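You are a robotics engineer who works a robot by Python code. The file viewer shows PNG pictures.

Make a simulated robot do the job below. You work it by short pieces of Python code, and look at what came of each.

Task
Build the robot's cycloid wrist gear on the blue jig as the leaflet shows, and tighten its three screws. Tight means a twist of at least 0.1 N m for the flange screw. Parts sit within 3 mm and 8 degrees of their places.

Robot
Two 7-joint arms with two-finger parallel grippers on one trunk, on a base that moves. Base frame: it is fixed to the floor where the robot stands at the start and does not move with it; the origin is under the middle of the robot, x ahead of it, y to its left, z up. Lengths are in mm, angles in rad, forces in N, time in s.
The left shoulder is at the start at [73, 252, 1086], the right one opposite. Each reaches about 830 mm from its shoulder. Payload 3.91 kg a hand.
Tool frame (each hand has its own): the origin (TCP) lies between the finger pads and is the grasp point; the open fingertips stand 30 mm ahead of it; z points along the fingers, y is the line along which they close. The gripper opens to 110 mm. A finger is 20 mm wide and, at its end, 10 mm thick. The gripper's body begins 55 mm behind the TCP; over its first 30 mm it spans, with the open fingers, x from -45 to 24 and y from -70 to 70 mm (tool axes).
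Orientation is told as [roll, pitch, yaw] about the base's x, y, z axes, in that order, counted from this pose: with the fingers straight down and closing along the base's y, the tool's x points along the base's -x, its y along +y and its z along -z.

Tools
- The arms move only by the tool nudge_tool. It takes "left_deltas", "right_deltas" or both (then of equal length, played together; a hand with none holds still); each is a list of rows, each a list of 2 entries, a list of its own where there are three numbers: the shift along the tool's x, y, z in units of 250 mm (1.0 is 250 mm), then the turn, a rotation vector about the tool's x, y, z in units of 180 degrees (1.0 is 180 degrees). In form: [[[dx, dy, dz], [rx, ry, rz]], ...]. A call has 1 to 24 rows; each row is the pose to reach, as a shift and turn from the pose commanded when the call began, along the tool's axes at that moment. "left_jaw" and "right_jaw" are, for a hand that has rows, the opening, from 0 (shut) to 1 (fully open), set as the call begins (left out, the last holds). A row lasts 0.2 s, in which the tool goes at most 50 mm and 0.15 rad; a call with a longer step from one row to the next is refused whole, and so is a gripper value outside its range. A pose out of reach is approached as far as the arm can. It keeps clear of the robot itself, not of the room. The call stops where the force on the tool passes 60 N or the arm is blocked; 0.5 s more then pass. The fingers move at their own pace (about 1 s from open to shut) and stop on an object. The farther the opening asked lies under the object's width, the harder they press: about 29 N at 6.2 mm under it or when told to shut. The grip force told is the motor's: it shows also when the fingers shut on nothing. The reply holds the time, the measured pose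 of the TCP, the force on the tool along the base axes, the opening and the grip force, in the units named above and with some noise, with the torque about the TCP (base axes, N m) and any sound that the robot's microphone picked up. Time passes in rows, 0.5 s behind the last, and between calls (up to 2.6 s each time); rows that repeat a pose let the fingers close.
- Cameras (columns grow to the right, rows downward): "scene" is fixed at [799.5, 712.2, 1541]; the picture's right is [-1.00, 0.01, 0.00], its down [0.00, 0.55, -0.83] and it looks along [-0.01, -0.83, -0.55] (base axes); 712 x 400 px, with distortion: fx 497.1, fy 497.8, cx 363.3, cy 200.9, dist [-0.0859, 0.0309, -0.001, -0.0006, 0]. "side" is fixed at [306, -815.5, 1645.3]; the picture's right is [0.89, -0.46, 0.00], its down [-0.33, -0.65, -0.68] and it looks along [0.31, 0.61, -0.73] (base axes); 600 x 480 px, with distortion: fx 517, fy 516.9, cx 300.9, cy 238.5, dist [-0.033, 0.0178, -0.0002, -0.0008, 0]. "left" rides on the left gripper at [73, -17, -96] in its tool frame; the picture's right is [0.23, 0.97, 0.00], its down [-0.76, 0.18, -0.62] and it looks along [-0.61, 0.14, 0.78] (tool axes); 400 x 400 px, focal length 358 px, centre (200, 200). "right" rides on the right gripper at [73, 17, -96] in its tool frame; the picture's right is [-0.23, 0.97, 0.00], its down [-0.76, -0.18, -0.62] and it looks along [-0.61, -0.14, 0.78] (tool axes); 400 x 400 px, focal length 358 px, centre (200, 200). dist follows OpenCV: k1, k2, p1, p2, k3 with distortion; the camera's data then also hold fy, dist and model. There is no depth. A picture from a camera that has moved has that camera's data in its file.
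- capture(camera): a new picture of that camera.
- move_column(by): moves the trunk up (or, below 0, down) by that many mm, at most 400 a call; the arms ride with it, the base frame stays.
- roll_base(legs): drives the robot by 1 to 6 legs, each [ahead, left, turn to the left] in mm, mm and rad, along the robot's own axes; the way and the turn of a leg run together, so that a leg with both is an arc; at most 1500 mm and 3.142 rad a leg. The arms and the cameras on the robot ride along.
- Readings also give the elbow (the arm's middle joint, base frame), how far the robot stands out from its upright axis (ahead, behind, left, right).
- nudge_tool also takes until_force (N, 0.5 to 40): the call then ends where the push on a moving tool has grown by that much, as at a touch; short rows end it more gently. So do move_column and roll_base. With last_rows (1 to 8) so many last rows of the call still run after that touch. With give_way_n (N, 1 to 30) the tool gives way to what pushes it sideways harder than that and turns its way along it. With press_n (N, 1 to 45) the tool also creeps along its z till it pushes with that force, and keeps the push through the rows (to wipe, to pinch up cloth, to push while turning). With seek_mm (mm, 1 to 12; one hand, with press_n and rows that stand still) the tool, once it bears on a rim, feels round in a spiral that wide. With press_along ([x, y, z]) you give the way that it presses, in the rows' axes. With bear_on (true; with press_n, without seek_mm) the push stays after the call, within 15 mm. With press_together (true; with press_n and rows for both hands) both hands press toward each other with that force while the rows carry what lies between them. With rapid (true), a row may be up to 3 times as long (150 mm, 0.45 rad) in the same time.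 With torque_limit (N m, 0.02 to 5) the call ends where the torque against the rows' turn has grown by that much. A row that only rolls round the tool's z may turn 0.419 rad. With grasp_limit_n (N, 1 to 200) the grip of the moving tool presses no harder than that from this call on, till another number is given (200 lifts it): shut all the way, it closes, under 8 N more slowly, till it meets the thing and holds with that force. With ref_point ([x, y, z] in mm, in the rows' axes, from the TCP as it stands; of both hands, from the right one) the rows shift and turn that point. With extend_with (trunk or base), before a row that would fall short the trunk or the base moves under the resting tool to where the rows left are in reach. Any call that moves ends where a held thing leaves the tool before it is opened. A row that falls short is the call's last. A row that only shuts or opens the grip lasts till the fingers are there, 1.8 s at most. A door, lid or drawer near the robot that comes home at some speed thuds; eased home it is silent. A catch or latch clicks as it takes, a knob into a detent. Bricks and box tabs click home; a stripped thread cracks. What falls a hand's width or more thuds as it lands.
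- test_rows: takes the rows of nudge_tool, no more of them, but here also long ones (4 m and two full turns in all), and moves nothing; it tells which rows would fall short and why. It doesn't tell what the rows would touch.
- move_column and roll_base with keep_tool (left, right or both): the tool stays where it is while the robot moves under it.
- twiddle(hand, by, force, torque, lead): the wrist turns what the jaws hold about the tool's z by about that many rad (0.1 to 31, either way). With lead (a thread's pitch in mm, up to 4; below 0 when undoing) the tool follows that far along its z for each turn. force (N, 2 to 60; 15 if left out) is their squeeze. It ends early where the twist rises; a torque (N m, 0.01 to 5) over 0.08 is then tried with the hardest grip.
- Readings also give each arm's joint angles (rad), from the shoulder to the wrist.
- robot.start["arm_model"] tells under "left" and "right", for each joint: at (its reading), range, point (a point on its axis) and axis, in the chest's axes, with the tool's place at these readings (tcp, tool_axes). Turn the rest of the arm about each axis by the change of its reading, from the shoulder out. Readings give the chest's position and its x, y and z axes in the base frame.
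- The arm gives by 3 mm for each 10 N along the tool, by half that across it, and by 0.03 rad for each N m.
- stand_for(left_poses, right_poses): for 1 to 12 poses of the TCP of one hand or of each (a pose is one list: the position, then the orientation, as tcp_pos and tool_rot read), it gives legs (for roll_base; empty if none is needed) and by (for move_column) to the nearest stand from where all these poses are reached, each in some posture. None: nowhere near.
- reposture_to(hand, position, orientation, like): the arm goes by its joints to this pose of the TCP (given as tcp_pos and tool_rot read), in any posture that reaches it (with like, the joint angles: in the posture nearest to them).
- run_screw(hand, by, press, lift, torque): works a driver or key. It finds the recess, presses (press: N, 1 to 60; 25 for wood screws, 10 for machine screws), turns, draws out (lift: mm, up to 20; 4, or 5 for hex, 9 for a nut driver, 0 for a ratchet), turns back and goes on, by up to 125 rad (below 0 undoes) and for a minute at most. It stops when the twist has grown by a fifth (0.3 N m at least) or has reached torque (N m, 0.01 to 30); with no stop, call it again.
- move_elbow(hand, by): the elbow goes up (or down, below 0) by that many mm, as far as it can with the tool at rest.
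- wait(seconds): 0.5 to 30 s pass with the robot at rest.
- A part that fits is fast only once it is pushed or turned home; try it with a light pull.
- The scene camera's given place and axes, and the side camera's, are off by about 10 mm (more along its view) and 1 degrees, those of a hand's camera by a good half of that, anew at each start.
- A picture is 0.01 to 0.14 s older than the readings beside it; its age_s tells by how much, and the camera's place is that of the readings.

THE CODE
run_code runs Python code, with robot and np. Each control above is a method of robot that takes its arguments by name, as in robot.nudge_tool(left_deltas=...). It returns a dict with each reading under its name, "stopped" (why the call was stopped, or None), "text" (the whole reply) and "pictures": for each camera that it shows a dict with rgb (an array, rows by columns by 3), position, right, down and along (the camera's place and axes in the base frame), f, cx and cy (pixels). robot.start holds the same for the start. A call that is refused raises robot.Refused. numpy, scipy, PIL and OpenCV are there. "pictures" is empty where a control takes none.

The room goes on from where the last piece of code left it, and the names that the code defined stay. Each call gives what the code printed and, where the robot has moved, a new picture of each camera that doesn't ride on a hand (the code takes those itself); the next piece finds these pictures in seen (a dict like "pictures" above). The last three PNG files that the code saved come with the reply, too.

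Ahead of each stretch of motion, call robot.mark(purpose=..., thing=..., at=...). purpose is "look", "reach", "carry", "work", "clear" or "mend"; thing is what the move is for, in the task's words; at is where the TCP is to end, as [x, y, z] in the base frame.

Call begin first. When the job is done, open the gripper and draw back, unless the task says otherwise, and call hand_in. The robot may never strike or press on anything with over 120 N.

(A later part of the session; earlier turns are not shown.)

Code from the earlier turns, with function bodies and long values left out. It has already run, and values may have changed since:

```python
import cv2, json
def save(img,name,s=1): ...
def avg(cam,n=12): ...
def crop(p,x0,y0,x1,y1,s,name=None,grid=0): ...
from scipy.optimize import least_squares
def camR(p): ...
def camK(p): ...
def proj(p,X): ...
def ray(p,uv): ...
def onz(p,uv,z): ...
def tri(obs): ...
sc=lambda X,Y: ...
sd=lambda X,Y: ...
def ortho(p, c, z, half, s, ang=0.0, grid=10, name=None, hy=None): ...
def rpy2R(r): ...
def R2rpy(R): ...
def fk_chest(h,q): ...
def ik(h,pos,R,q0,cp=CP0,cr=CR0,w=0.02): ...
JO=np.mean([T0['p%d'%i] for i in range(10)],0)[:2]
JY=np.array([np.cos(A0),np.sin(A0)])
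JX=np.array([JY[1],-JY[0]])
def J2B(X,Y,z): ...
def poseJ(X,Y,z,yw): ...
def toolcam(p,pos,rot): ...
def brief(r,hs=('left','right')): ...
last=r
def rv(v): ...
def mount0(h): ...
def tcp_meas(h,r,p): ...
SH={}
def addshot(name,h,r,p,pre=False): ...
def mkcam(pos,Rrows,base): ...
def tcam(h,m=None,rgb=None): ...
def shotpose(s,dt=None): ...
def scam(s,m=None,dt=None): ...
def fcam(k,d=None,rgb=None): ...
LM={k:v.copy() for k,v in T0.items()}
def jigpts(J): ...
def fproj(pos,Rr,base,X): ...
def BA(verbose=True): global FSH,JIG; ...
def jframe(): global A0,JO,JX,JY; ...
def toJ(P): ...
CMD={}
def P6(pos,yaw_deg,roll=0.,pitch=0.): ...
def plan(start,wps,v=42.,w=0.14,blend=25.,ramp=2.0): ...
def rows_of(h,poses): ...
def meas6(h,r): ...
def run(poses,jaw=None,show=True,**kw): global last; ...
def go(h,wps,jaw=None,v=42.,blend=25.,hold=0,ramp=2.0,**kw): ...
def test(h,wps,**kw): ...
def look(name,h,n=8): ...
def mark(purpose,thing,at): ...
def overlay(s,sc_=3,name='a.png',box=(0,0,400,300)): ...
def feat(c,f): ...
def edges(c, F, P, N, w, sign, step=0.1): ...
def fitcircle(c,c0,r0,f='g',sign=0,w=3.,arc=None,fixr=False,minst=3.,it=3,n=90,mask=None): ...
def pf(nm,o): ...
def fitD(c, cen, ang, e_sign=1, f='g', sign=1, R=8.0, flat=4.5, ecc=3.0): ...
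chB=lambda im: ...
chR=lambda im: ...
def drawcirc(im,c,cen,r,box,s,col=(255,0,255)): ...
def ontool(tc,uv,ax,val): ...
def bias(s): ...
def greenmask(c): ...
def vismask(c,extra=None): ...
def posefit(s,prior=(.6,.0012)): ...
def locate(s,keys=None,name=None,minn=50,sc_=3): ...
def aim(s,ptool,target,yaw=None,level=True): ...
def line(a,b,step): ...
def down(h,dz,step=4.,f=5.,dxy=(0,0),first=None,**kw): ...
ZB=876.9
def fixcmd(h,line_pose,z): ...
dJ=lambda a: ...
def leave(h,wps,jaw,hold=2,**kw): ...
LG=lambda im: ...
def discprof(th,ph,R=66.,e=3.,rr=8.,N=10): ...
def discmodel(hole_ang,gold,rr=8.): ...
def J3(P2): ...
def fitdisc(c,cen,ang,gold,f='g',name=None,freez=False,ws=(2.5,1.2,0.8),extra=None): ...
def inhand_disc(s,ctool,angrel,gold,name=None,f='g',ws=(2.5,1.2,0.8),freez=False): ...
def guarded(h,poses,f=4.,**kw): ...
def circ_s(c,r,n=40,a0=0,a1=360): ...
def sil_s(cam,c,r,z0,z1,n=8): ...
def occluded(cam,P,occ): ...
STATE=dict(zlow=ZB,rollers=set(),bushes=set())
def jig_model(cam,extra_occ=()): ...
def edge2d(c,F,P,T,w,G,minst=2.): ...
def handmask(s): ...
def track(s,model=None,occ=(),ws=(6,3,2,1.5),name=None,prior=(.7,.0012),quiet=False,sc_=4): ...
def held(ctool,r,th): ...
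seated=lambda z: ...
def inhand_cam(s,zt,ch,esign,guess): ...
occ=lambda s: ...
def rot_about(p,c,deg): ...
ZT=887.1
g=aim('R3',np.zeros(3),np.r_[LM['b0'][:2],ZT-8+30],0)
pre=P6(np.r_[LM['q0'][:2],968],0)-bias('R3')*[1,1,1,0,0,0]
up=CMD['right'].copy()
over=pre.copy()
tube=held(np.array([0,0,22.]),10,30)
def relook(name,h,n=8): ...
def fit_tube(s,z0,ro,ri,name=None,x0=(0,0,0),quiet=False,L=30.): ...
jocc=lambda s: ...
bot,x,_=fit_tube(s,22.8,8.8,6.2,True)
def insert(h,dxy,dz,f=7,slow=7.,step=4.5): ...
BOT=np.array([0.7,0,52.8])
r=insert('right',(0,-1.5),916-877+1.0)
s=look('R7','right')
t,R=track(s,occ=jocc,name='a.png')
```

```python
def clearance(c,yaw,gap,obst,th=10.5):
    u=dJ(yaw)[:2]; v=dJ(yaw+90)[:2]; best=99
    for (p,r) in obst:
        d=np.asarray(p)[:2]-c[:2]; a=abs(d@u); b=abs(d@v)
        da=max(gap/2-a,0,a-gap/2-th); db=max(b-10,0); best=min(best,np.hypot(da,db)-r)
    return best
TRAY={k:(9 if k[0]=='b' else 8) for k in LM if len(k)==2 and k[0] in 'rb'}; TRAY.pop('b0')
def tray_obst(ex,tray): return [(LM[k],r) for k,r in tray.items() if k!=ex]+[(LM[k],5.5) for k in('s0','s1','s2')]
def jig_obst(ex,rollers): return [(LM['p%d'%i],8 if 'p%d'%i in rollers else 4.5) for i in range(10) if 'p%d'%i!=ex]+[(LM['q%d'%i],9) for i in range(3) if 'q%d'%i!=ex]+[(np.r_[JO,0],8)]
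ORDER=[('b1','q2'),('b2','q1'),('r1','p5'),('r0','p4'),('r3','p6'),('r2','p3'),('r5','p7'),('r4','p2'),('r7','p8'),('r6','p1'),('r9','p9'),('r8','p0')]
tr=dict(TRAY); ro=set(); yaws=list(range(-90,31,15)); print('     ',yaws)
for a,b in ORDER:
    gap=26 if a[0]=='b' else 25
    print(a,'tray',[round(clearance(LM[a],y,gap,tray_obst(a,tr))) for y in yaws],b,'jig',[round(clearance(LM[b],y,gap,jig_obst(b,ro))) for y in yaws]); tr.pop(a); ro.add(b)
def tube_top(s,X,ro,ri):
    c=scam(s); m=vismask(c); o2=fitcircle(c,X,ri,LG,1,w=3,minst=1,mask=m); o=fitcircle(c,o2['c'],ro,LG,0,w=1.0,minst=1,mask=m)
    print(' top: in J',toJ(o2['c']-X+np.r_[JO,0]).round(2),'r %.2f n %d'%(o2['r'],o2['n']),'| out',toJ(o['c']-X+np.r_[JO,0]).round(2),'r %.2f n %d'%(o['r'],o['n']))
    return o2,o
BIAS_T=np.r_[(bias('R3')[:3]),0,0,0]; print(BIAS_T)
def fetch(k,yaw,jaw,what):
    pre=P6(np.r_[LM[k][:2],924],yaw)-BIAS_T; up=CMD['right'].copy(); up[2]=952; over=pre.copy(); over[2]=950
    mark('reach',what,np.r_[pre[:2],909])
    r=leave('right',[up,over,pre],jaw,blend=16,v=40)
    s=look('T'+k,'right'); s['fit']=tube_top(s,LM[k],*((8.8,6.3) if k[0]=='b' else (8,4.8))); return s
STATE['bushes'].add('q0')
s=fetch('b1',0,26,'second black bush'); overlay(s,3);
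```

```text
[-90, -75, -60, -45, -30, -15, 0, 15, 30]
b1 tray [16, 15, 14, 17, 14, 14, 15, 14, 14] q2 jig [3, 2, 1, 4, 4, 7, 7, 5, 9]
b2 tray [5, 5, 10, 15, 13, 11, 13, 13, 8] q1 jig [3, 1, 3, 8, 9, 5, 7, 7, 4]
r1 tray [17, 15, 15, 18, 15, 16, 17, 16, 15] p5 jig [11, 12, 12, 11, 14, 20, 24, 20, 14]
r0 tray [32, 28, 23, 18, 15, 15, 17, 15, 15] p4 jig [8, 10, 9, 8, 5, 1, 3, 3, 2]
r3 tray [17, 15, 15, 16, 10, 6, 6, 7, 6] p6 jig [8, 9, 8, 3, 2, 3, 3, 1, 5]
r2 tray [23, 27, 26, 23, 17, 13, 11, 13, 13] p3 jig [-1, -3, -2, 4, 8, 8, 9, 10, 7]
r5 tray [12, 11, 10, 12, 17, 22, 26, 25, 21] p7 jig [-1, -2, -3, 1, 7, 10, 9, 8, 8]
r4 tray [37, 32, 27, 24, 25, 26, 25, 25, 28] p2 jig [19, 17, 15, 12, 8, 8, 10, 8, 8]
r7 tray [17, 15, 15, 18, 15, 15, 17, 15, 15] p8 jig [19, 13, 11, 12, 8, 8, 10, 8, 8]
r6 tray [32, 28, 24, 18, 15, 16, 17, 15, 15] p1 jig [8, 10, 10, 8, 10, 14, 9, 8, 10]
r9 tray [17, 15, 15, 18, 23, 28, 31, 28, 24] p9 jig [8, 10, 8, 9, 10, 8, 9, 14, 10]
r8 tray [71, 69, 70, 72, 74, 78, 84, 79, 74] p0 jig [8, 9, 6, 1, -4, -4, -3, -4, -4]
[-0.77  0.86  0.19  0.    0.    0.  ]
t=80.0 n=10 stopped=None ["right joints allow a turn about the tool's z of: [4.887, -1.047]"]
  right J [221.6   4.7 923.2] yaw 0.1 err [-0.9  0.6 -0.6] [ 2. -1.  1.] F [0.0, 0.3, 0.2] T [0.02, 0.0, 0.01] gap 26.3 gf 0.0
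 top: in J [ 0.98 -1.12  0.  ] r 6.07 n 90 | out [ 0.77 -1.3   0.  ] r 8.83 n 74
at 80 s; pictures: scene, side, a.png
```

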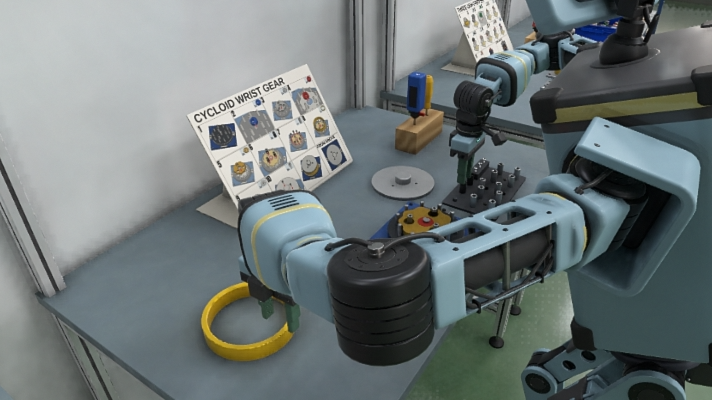

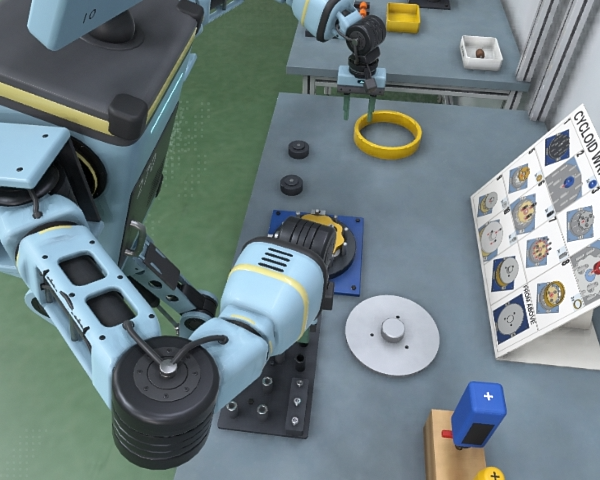

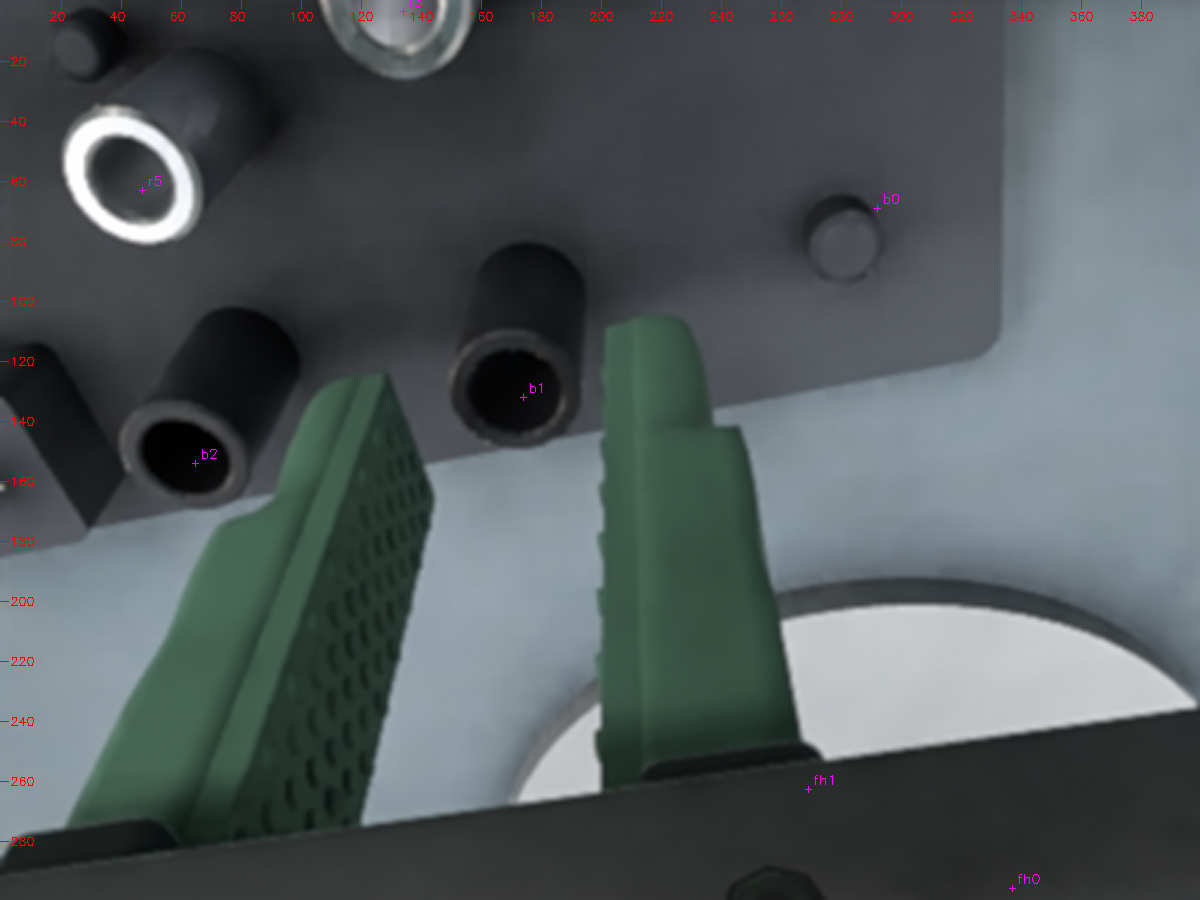

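```python
BIAS_J=np.r_[1.0,-0.2,1.0,0,0,0]
def grip_tube(s,k,depth=8.):
    global BIAS_T
    o2,o=s['fit']; cen=(o2['c']+o['c'])/2 if np.linalg.norm(o2['c']-o['c'])<0.6 else o2['c']
    assert np.linalg.norm(cen-LM[k])<3.5
    t,R=shotpose(s); g=CMD['right'].copy(); g[:2]+=cen[:2]-t[:2]; g[2]=ZT-depth+30-0.6
    BIAS_T[:2]=0.4*BIAS_T[:2]+0.6*(LM[k][:2]-g[:2])
    r=go('right',[g],v=8,ramp=1.5,show=False)
    r=run({'right':[CMD['right']]},{'right':0})
    assert 13.5<r['right_finger_gap']<18
    s2=look('G'+k,'right',4); return s2['t'][2]-ZT
def bring(k,dst,yaw,z0,what):
    ztop=913 if dst[0]=='q' else 907.3
    pre=P6(np.r_[LM[dst][:2],ztop+3+z0+30],yaw)-BIAS_J
    up=CMD['right'].copy(); up[2]=975; over=pre.copy(); over[2]=982
    mark('carry',what,np.r_[pre[:2],877+30+z0])
    r=go('right',[up,over,pre],blend=22 ,v=40,hold=1)
    return measure_over(k,dst,z0)
def measure_over(k,dst,z0,tag='P'):
    global BIAS_J
    s=look(tag+k,'right'); tb=held(np.array([0,0,z0]),10,31)
    t,R=track(s,occ=lambda s:tb(s)+seated(897.8),name='a.png',sc_=3)
    bot,x,n=fit_tube(s,z0,*((8.8,6.2) if k[0]=='b' else (7.9,4.8)),name='b.png',L=31)
    xb=np.array([(x[0]+bot[0])/2,(x[1])/2,z0+30]); B=t+R@xb; e=toJ(B)[:2]-toJ(LM[dst])[:2]
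    if tag=='P': BIAS_J[:3]=0.5*BIAS_J[:3]+0.5*bias(s)[:3]
    print(' offset to',dst,e.round(2),'bottom z %.1f'%B[2]); s['xb']=xb; return s,e,B[2]
z0=grip_tube(s,'b1'); z0=(z0+22.6)/2; print(z0)
s,e,zb=bring('b1','q2',0,z0,'second black bush')
```

```text
t=82.0 n=1 stopped=None ['left_mean force: [0.07, 0.03, 0.09]', 'right_mean force: [0.09, 0.13, -0.09]', "right joints allow a turn about the tool's z of: [4.887, -1.047]"]
  right J [222.2   5.  908.7] yaw -0.0 err [-0.4 -0.   0.2] [-1. -4. -0.] F [0.3, 0.6, 0.2] T [-0.01, -0.01, 0.01] gap 17.0 gf 28.4
22.267676622910574
t=84.4 n=11 stopped=None ["right joints allow a turn about the tool's z of: [4.538, -1.396]"]
  right J [-19.3  31.6 968.5] yaw -0.0 err [1.  0.7 1.2] [-1. -2. -0.] F [0.3, -0.1, -0.1] T [-0.03, 0.0, -0.01] gap 17.0 gf 29.1
track J [-18.29  30.66 968.64] rpy [-0.1  -0.05 -0.01] inl 116/136 med 0.20 dt [ 0.3 -0.3  0.3 -0.3 -0.  -0.4] bias [-0.4  0.4  1.4 -1.8 -0.9 -0.2]
 tube top x -1.41 y 0.02 tilt 1.2 deg dri 0.10 dro -0.07 bottom [-0.74  0.02 53.26] inl 57/66
 offset to q2 [ 0.36 -0.38] bottom z 916.4
at 84 s; pictures: scene, side, a.png, b.png
```

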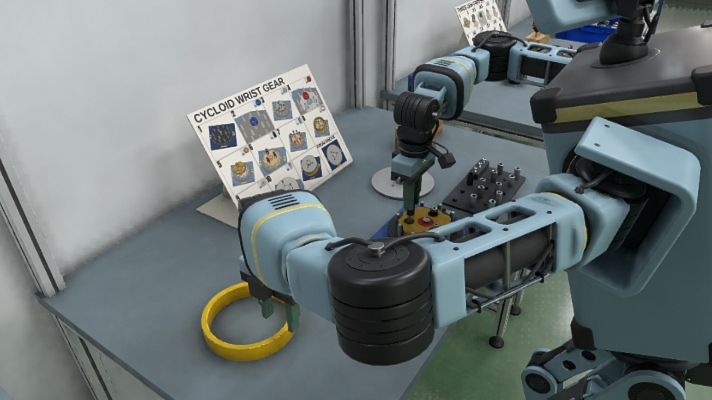

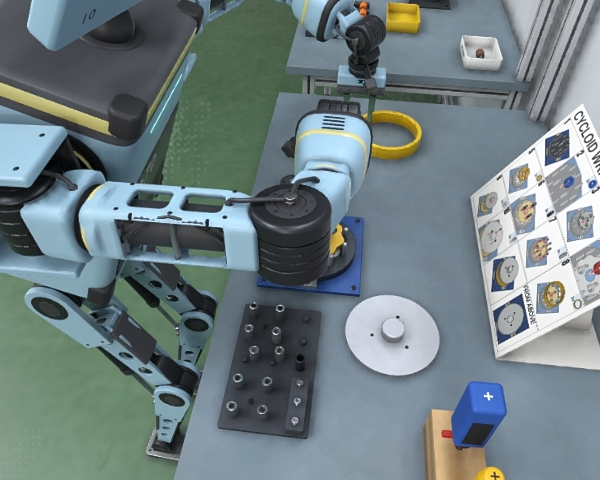

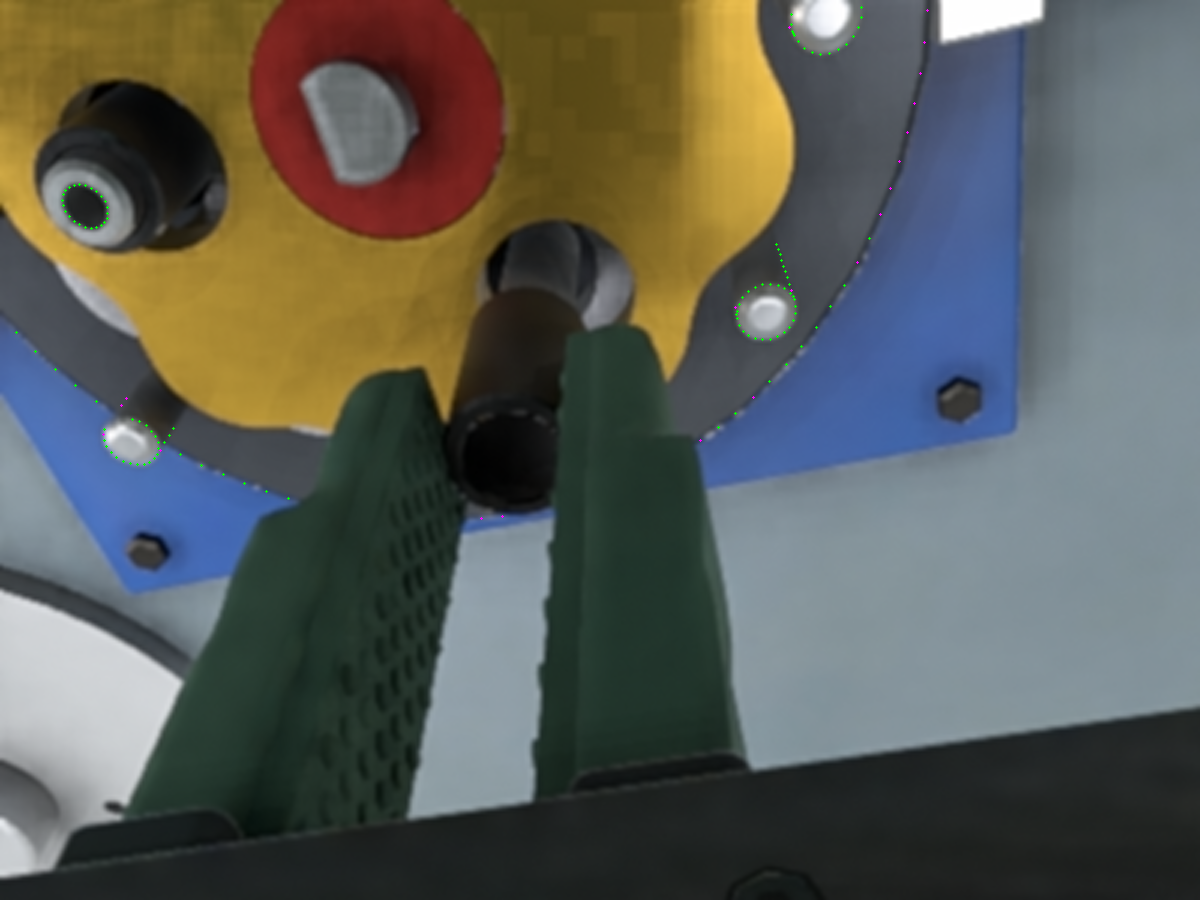

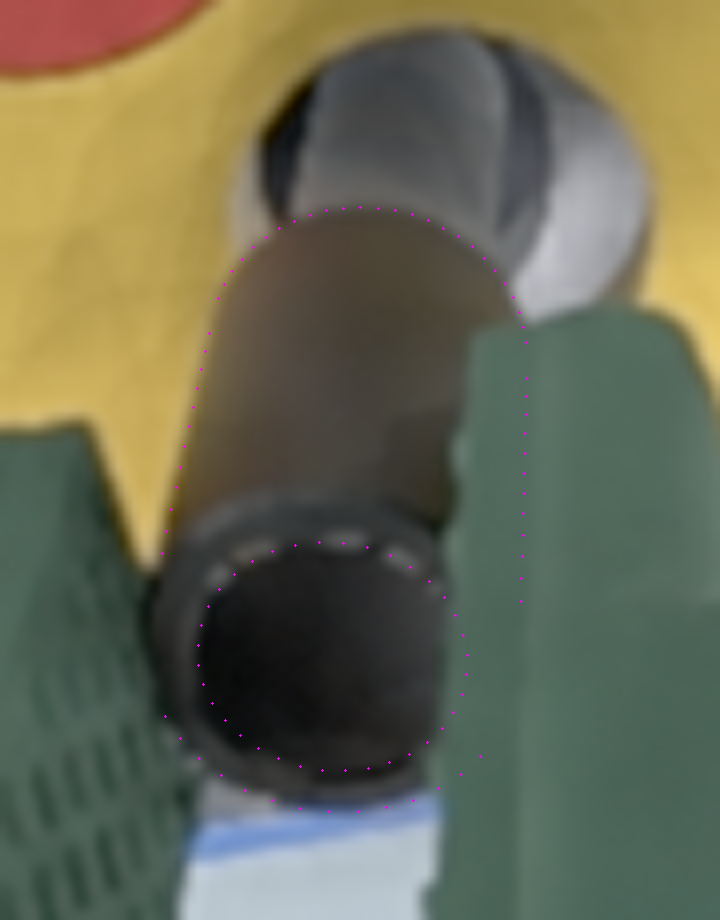

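```python
def put(k,dst,s,e,zb,f=8):
    xb=s['xb']; z0=xb[2]-30
    r=insert('right',-e*0.9,zb-877+1.0,f=f)
    s=look('I'+k,'right',4); tb=held(np.array([0,0,z0]),10,31); t,R=track(s,occ=lambda s:tb(s)+seated(897.8),name='c.png',sc_=2.5); B=t+R@xb
    print(' placed',k,'->',dst,(toJ(B)[:2]-toJ(LM[dst])[:2]).round(2),'bottom z %.1f'%B[2])
    if B[2]<878.8: STATE['bushes' if dst[0]=='q' else 'rollers'].add(dst); TRAY.pop(k); return True
    return False
STATE['zroll']=908
if put('b1','q2',s,e,zb):
    s=fetch('b2',0,26,'third black bush'); z0=(grip_tube(s,'b2')+22.4)/2
    s,e,zb=bring('b2','q1',0,z0,'third black bush')
```

```text
t=87.1 n=12 stopped=None ["right joints allow a turn about the tool's z of: [4.538, -1.396]"]
  right J [-18.3  30.5 927.5] yaw -0.0 err [-1.   0.4  0.6] [-1. -4. -0.] F [-0.4, -0.2, 0.0] T [-0.02, 0.0, 0.0] gap 17.0 gf 28.6
track J [-18.58  31.14 928.62] rpy [-0.06 -0.16  0.  ] inl 128/162 med 0.27 dt [ 0.6 -0.1  0.8 -0.4  0.1  0. ] bias [-0.3  0.3  1.7 -1.1 -2.7  0. ]
 placed b1 -> q2 [0.04 0.19] bottom z 876.4
t=90.1 n=12 stopped=None ["right joints allow a turn about the tool's z of: [4.887, -1.047]"]
  right J [268.6   5.1 925.5] yaw 0.2 err [0.2 1.1 1.7] [-3. -1.  3.] F [-0.4, 0.1, -0.2] T [-0.01, 0.0, -0.02] gap 25.9 gf 0.0
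 top: in J [1.16 0.24 0.  ] r 6.05 n 90 | out [ 0.99 -0.04  0.  ] r 8.85 n 72
t=91.6 n=1 stopped=None ['left_mean force: [0.04, -0.06, -0.63]', 'right_mean force: [0.01, 0.3, 0.32]', "right joints allow a turn about the tool's z of: [4.887, -1.047]"]
  right J [270.2   4.8 909.5] yaw -0.0 err [-0.5  0.7  1. ] [-3. -3. -0.] F [1.1, -0.3, 1.1] T [0.01, 0.0, -0.03] gap 16.8 gf 28.9
t=94.3 n=12 stopped=None ["right joints allow a turn about the tool's z of: [4.363, -1.571]"]
  right J [-20.4 -33.3 967.7] yaw -0.0 err [0.4 2.2 0.6] [-3. -1. -0.] F [0.0, 0.0, -0.3] T [-0.01, 0.01, 0.0] gap 16.8 gf 28.9
track J [-19.61 -32.6  968.21] rpy [-0.18 -0.08 -0.03] inl 275/338 med 0.27 dt [ 0.6 -0.1  0.4 -0.3 -0.1 -0.2] bias [ 0.5  1.2  1.1 -3.1 -1.5 -0.6]
 tube top x -0.17 y 0.03 tilt 1.4 deg dri 0.78 dro -0.19 bottom [ 0.57  0.03 53.27] inl 55/66
 offset to q1 [-0.89 -0.56] bottom z 915.9
at 94 s; pictures: scene, side, c.png, a.png, b.png
```

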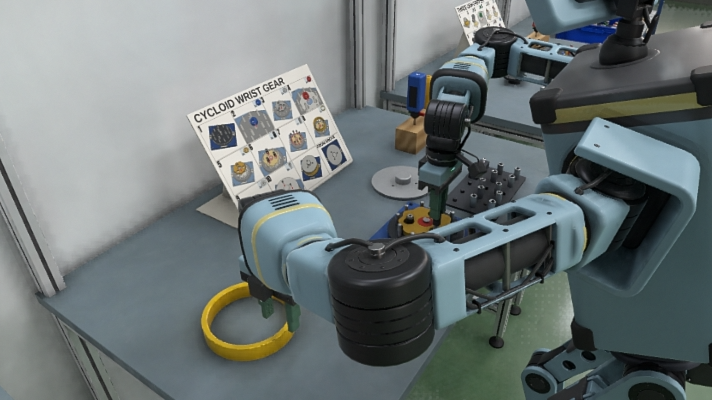

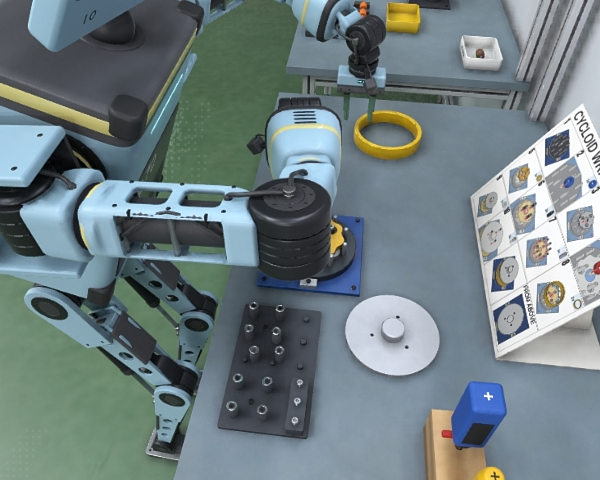

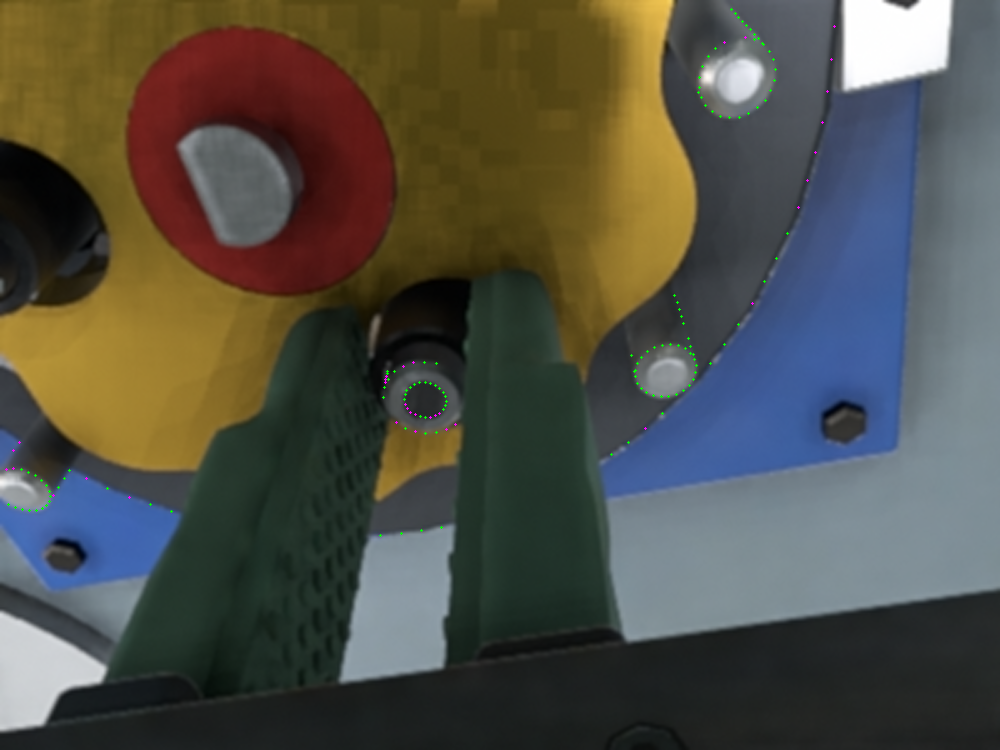

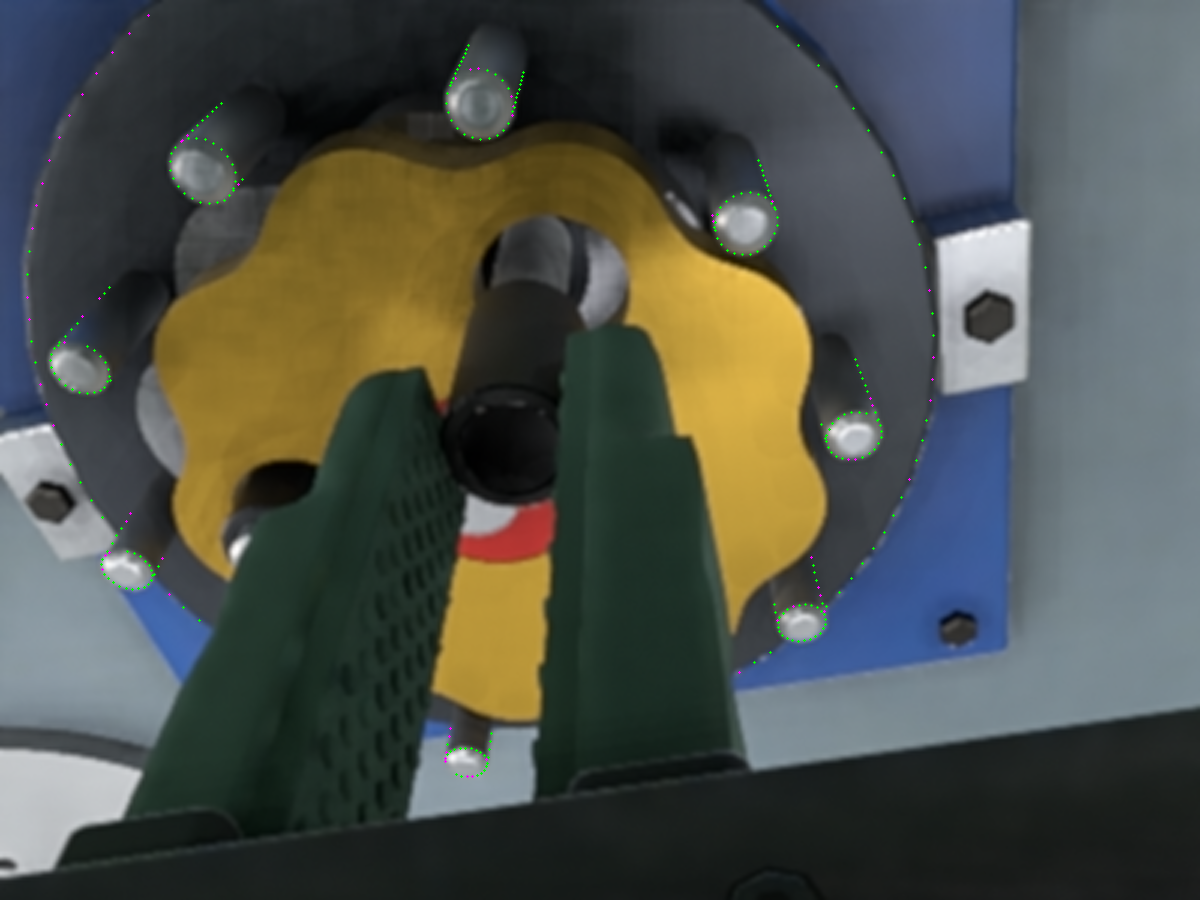

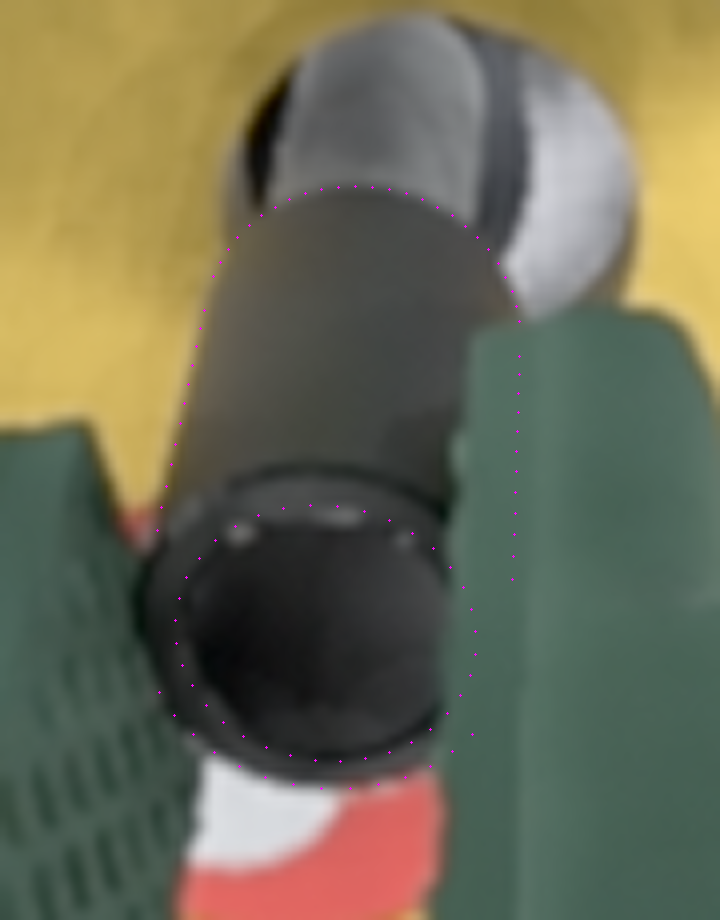

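```python
if put('b2','q1',s,e,zb):
    s=fetch('r1',0,23.5,'first steel roller'); z0=(grip_tube(s,'r1')+22.4)/2
    s,e,zb=bring('r1','p5',0,z0,'first steel roller')
```

```text
t=97.1 n=12 stopped=None ["right joints allow a turn about the tool's z of: [4.363, -1.571]"]
  right J [-19.4 -32.6 929.7] yaw -0.0 err [0.4 2.  2.5] [-3. -3. -0.] F [-0.5, -0.1, 4.6] T [-0.05, 0.0, 0.0] gap 16.8 gf 28.7
track J [-18.11 -32.01 929.06] rpy [-0.13 -0.18  0.01] inl 205/263 med 0.31 dt [ 0.6 -0.2 -0.4  0.1 -0.3 -0.1] bias [ 0.2  0.6  1.9 -2.2 -3.2  0.2]
 placed b2 -> q1 [0.55 0.12] bottom z 876.8
t=100.1 n=10 stopped=None ["right joints allow a turn about the tool's z of: [4.538, -1.396]"]
  right J [172.6 -43.2 925.8] yaw -0.0 err [0.3 2.2 2. ] [-3. -1. -0.] F [-0.5, -0.4, -0.2] T [0.0, 0.01, -0.02] gap 24.1 gf 0.0
 top: in J [ 0.03 -0.57  0.  ] r 4.65 n 76 | out [ 0.04 -0.67  0.  ] r 8.13 n 81
t=101.7 n=1 stopped=None ['left_mean force: [0.05, -0.12, 0.11]', 'right_mean force: [-0.01, 0.01, 0.19]', "right joints allow a turn about the tool's z of: [4.712, -1.396]"]
  right J [172.7 -41.3 910.7] yaw -0.0 err [2.7 1.2 2.2] [-3. -3. -0.] F [0.8, 0.0, -0.7] T [0.03, 0.01, -0.03] gap 14.9 gf 29.2
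t=104.2 n=11 stopped=None ["right joints allow a turn about the tool's z of: [4.538, -1.396]"]
  right J [-66.8   1.9 962.5] yaw -0.0 err [2.4 0.3 0.4] [-3. -3. -0.] F [-0.5, -0.1, -0.3] T [0.02, 0.01, 0.0] gap 14.9 gf 28.8
track J [-65.74   0.92 962.19] rpy [-0.11 -0.15  0.  ] inl 88/116 med 0.34 dt [ 0.1 -0.6 -0.1 -0.2 -0.2 -0.2] bias [ 1.  -0.   0.1 -1.9 -2.7  0. ]
 tube top x 0.04 y 0.31 tilt 1.1 deg dri 0.31 dro 0.18 bottom [ 0.65  0.31 53.9 ] inl 50/65
 offset to p5 [0.17 0.72] bottom z 909.3
at 104 s; pictures: scene, side, c.png, a.png, b.png
```

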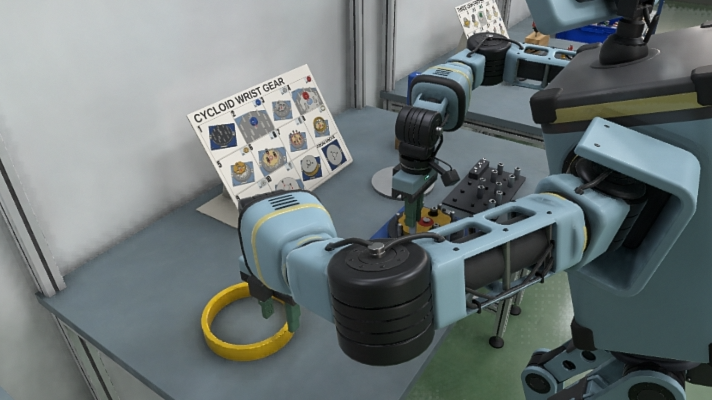

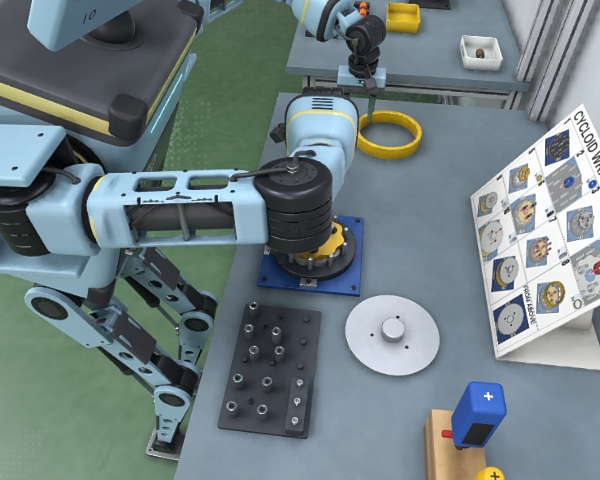

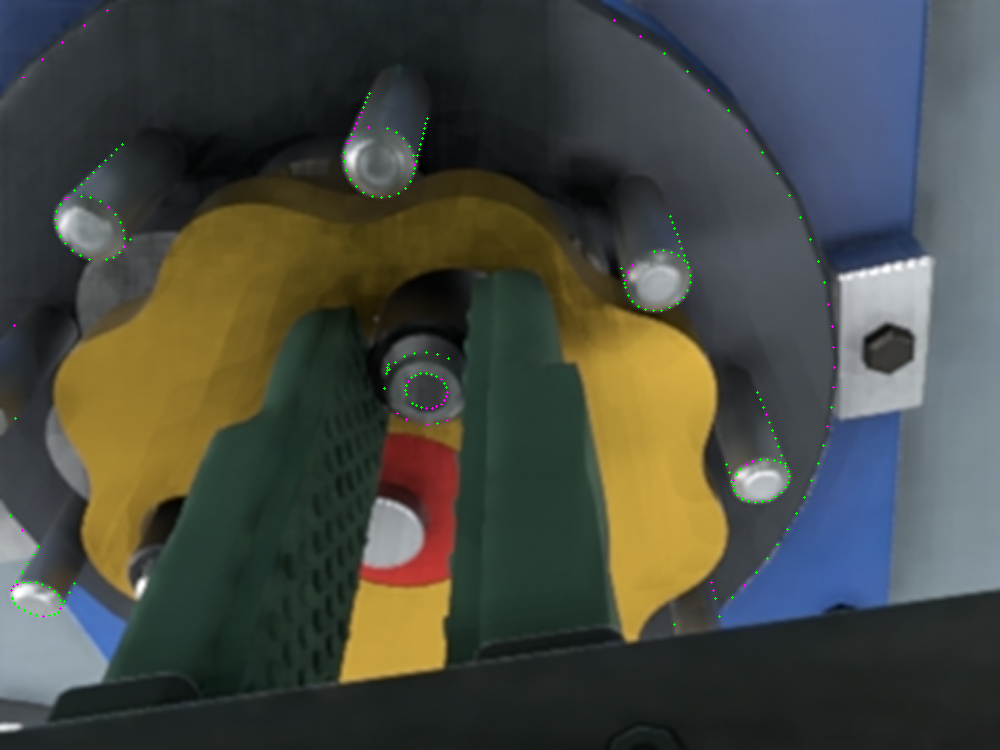

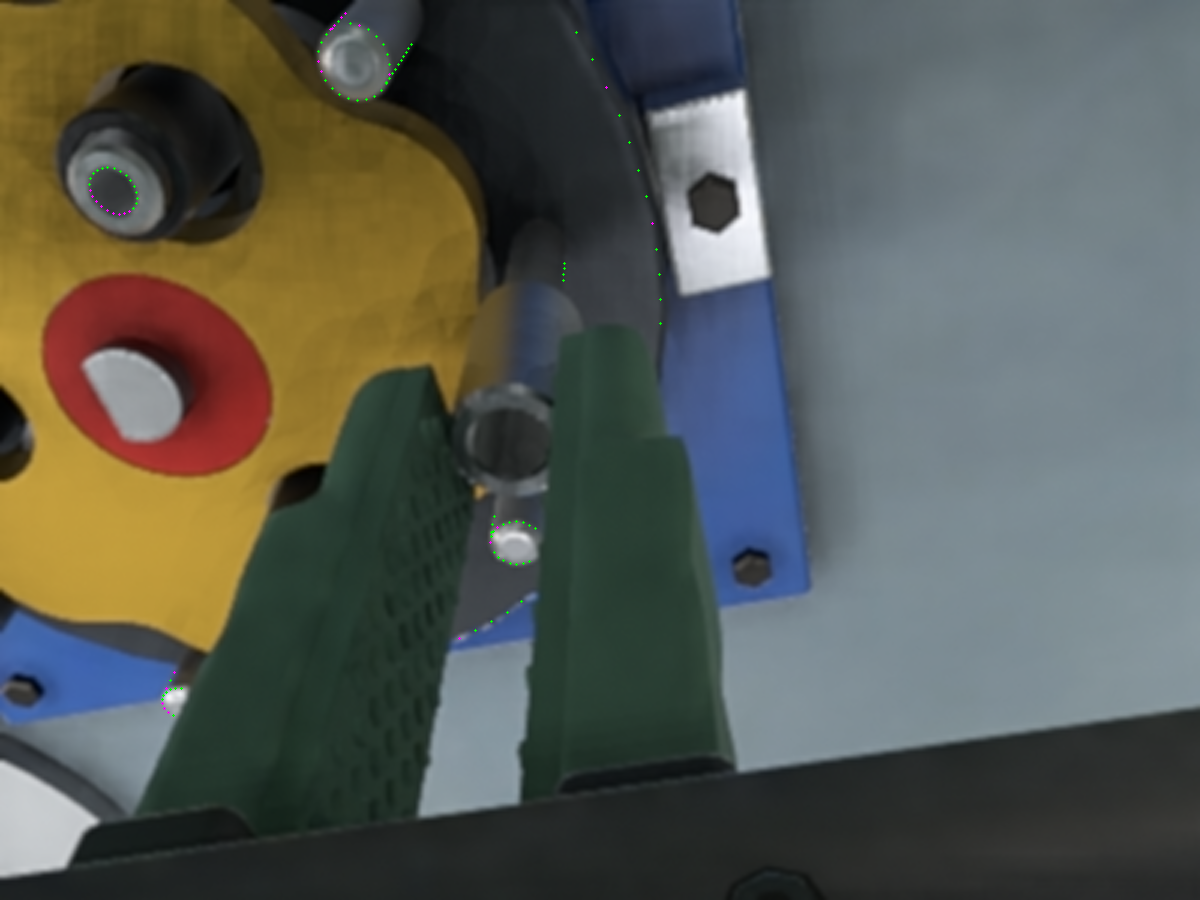

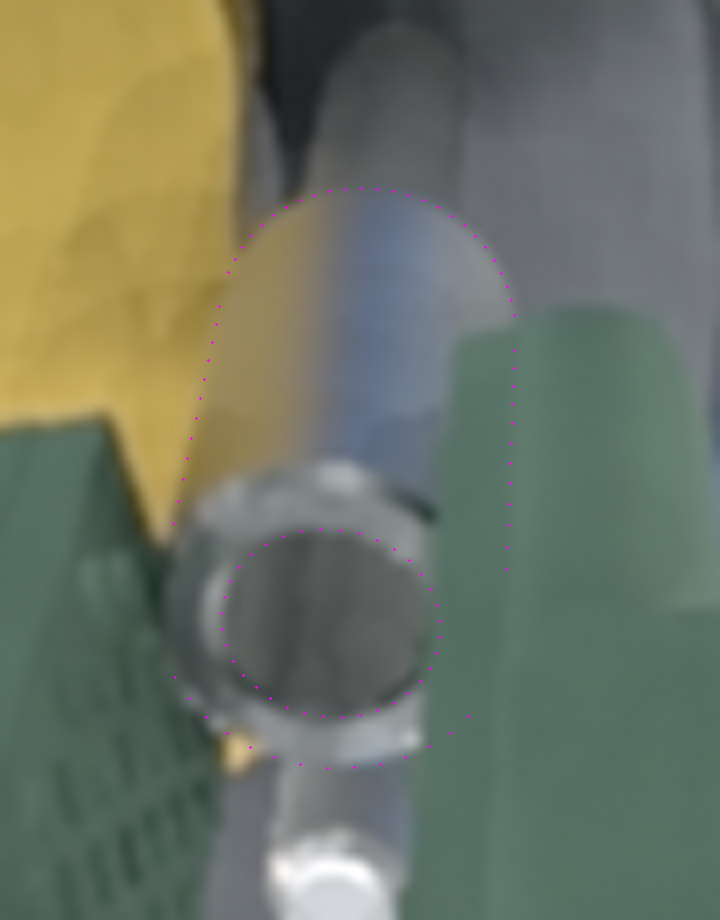

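```python
for k in('Pb2','Ib2'): GD=fitdisc(scam(k),J2B(-3.2,0.4,897.9),119.5,True,'g',freez=True)
GDC,GDA=GD[0],GD[1]
jig_model0=jig_model
def jig_model(cam,extra_occ=()):
    ex=[o for o in extra_occ]; items=jig_model0(cam,ex); ex2=[o for o in ex if o[2]<60]
    sol={k:(LM[k][0],LM[k][1],(8.6 if k in STATE['rollers'] else 5.1) if k[0]=='p' else 9.6,ZB,LM[k][2]+1.5) for k in ['p%d'%i for i in range(10)]+['q0','q1','q2']}; sol['sh']=(JO[0],JO[1],8.5,ZB,903.5)
    P,N,ids=discmodel(GDA,True); keep=((ids==0)&(np.arange(len(P))%2==0))|(ids==1); P3=GDC+J3(P+np.where(ids==0,-0.43,0.1)[:,None]*N); T=J3(np.c_[-N[:,1],N[:,0]])
    ok=keep&~occluded(cam,P3,list(sol.values())+ex2); items.append(('gold','gold',P3[ok],T[ok]))
    for k in STATE['rollers']:
        c=np.r_[LM[k][:2],906.4]; oc=[v for j,v in sol.items() if j!=k]+ex2
        for nm,(P,T) in(('rtop',circ_s(c,7.95,30)),('rsil',sil_s(cam,c,7.95,898,905,5))):
            if len(P): ok=~occluded(cam,P,oc); items.append((nm,k,P[ok],T[ok]))
    return items
tb=held(np.array([0,0,23]),10,31); t,R=track(s,occ=lambda s:tb(s)+seated(897.8),name='a.png',sc_=3)
B=t+R@s['xb']; e=toJ(B)[:2]-toJ(LM['p5'])[:2]; print(e,B[2])
if put('r1','p5',s,e,B[2]):
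    s=fetch('r0',0,23.5,'second steel roller'); z0=(grip_tube(s,'r0')+22.4)/2
    s,e,zb=bring('r0','p4',0,z0,'second steel roller')
```

```text
disc J [ -3.45   0.16 898.8 ] ang 119.46 off(rim,bore,holes) [-0.61  0.12  0.01] n 249 of 275
disc J [ -3.15   0.47 898.13] ang 119.64 off(rim,bore,holes) [-0.53 -0.02 -0.03] n 225 of 263
track J [-65.8    0.85 962.42] rpy [-0.12 -0.15  0.  ] inl 178/207 med 0.19 dt [ 0.1 -0.5  0.2 -0.4  0.  -0.2] bias [ 1.   0.   0.4 -2.1 -2.6  0.1]
[0.13 0.64] 909.5109232625954
t=106.7 n=10 stopped=None ["right joints allow a turn about the tool's z of: [4.712, -1.396]"]
  right J [-66.   -0.2 930.2] yaw -0.0 err [0.7 0.4 1.7] [-1. -5. -0.] F [3.8, -1.0, 0.9] T [-0.02, -0.07, 0.02] gap 14.9 gf 29.5
track J [-65.79   0.03 930.2 ] rpy [-0.   -0.23  0.03] inl 145/177 med 0.27 dt [ 0.4 -0.3  0.2 -0.3 -0.2 -0.5] bias [ 0.7  0.1  1.6 -0.  -4.   0.5]
 placed r1 -> p5 [ 0.02 -0.11] bottom z 877.3
t=110.0 n=11 stopped=None ["right joints allow a turn about the tool's z of: [4.538, -1.571]"]
  right J [174.1 -91.  925.2] yaw -0.0 err [0.3 1.3 1.4] [-3. -1. -0.] F [-0.2, 0.1, -0.1] T [-0.01, -0.06, -0.02] gap 23.8 gf 0.0
 top: in J [ 0.44 -0.12  0.  ] r 4.57 n 74 | out [ 0.63 -0.27  0.  ] r 7.89 n 64
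t=111.5 n=1 stopped=None ['left_mean force: [-0.22, 0.14, -0.08]', 'right_mean force: [0.36, -0.44, 0.06]', "right joints allow a turn about the tool's z of: [4.538, -1.571]"]
  right J [173.7 -90.6 909.6] yaw -0.0 err [0.1 2.2 1.1] [-3. -3. -0.] F [-0.1, -0.6, -0.4] T [0.01, 0.01, 0.02] gap 14.9 gf 29.0
t=114.0 n=11 stopped=None ["right joints allow a turn about the tool's z of: [4.363, -1.571]"]
  right J [-53.5 -38.4 962.4] yaw -0.0 err [1.1 0.2 0.5] [-1. -3. -0.] F [0.0, -0.2, -0.8] T [0.03, -0.02, 0.0] gap 14.9 gf 28.9
track J [-52.8  -38.24 962.59] rpy [-0.06 -0.15  0.03] inl 194/253 med 0.29 dt [ 1.1 -0.8  0.7 -0.6 -0.3 -0.3] bias [ 0.9 -0.5  0.7 -1.  -2.6  0.5]
 tube top x 0.56 y 0.39 tilt 1.2 deg dri 0.28 dro 0.06 bottom [ 1.2   0.39 53.23] inl 52/69
 offset to p4 [ 0.43 -0.21] bottom z 910.3
at 114 s; pictures: scene, side, c.png, a.png, b.png
```

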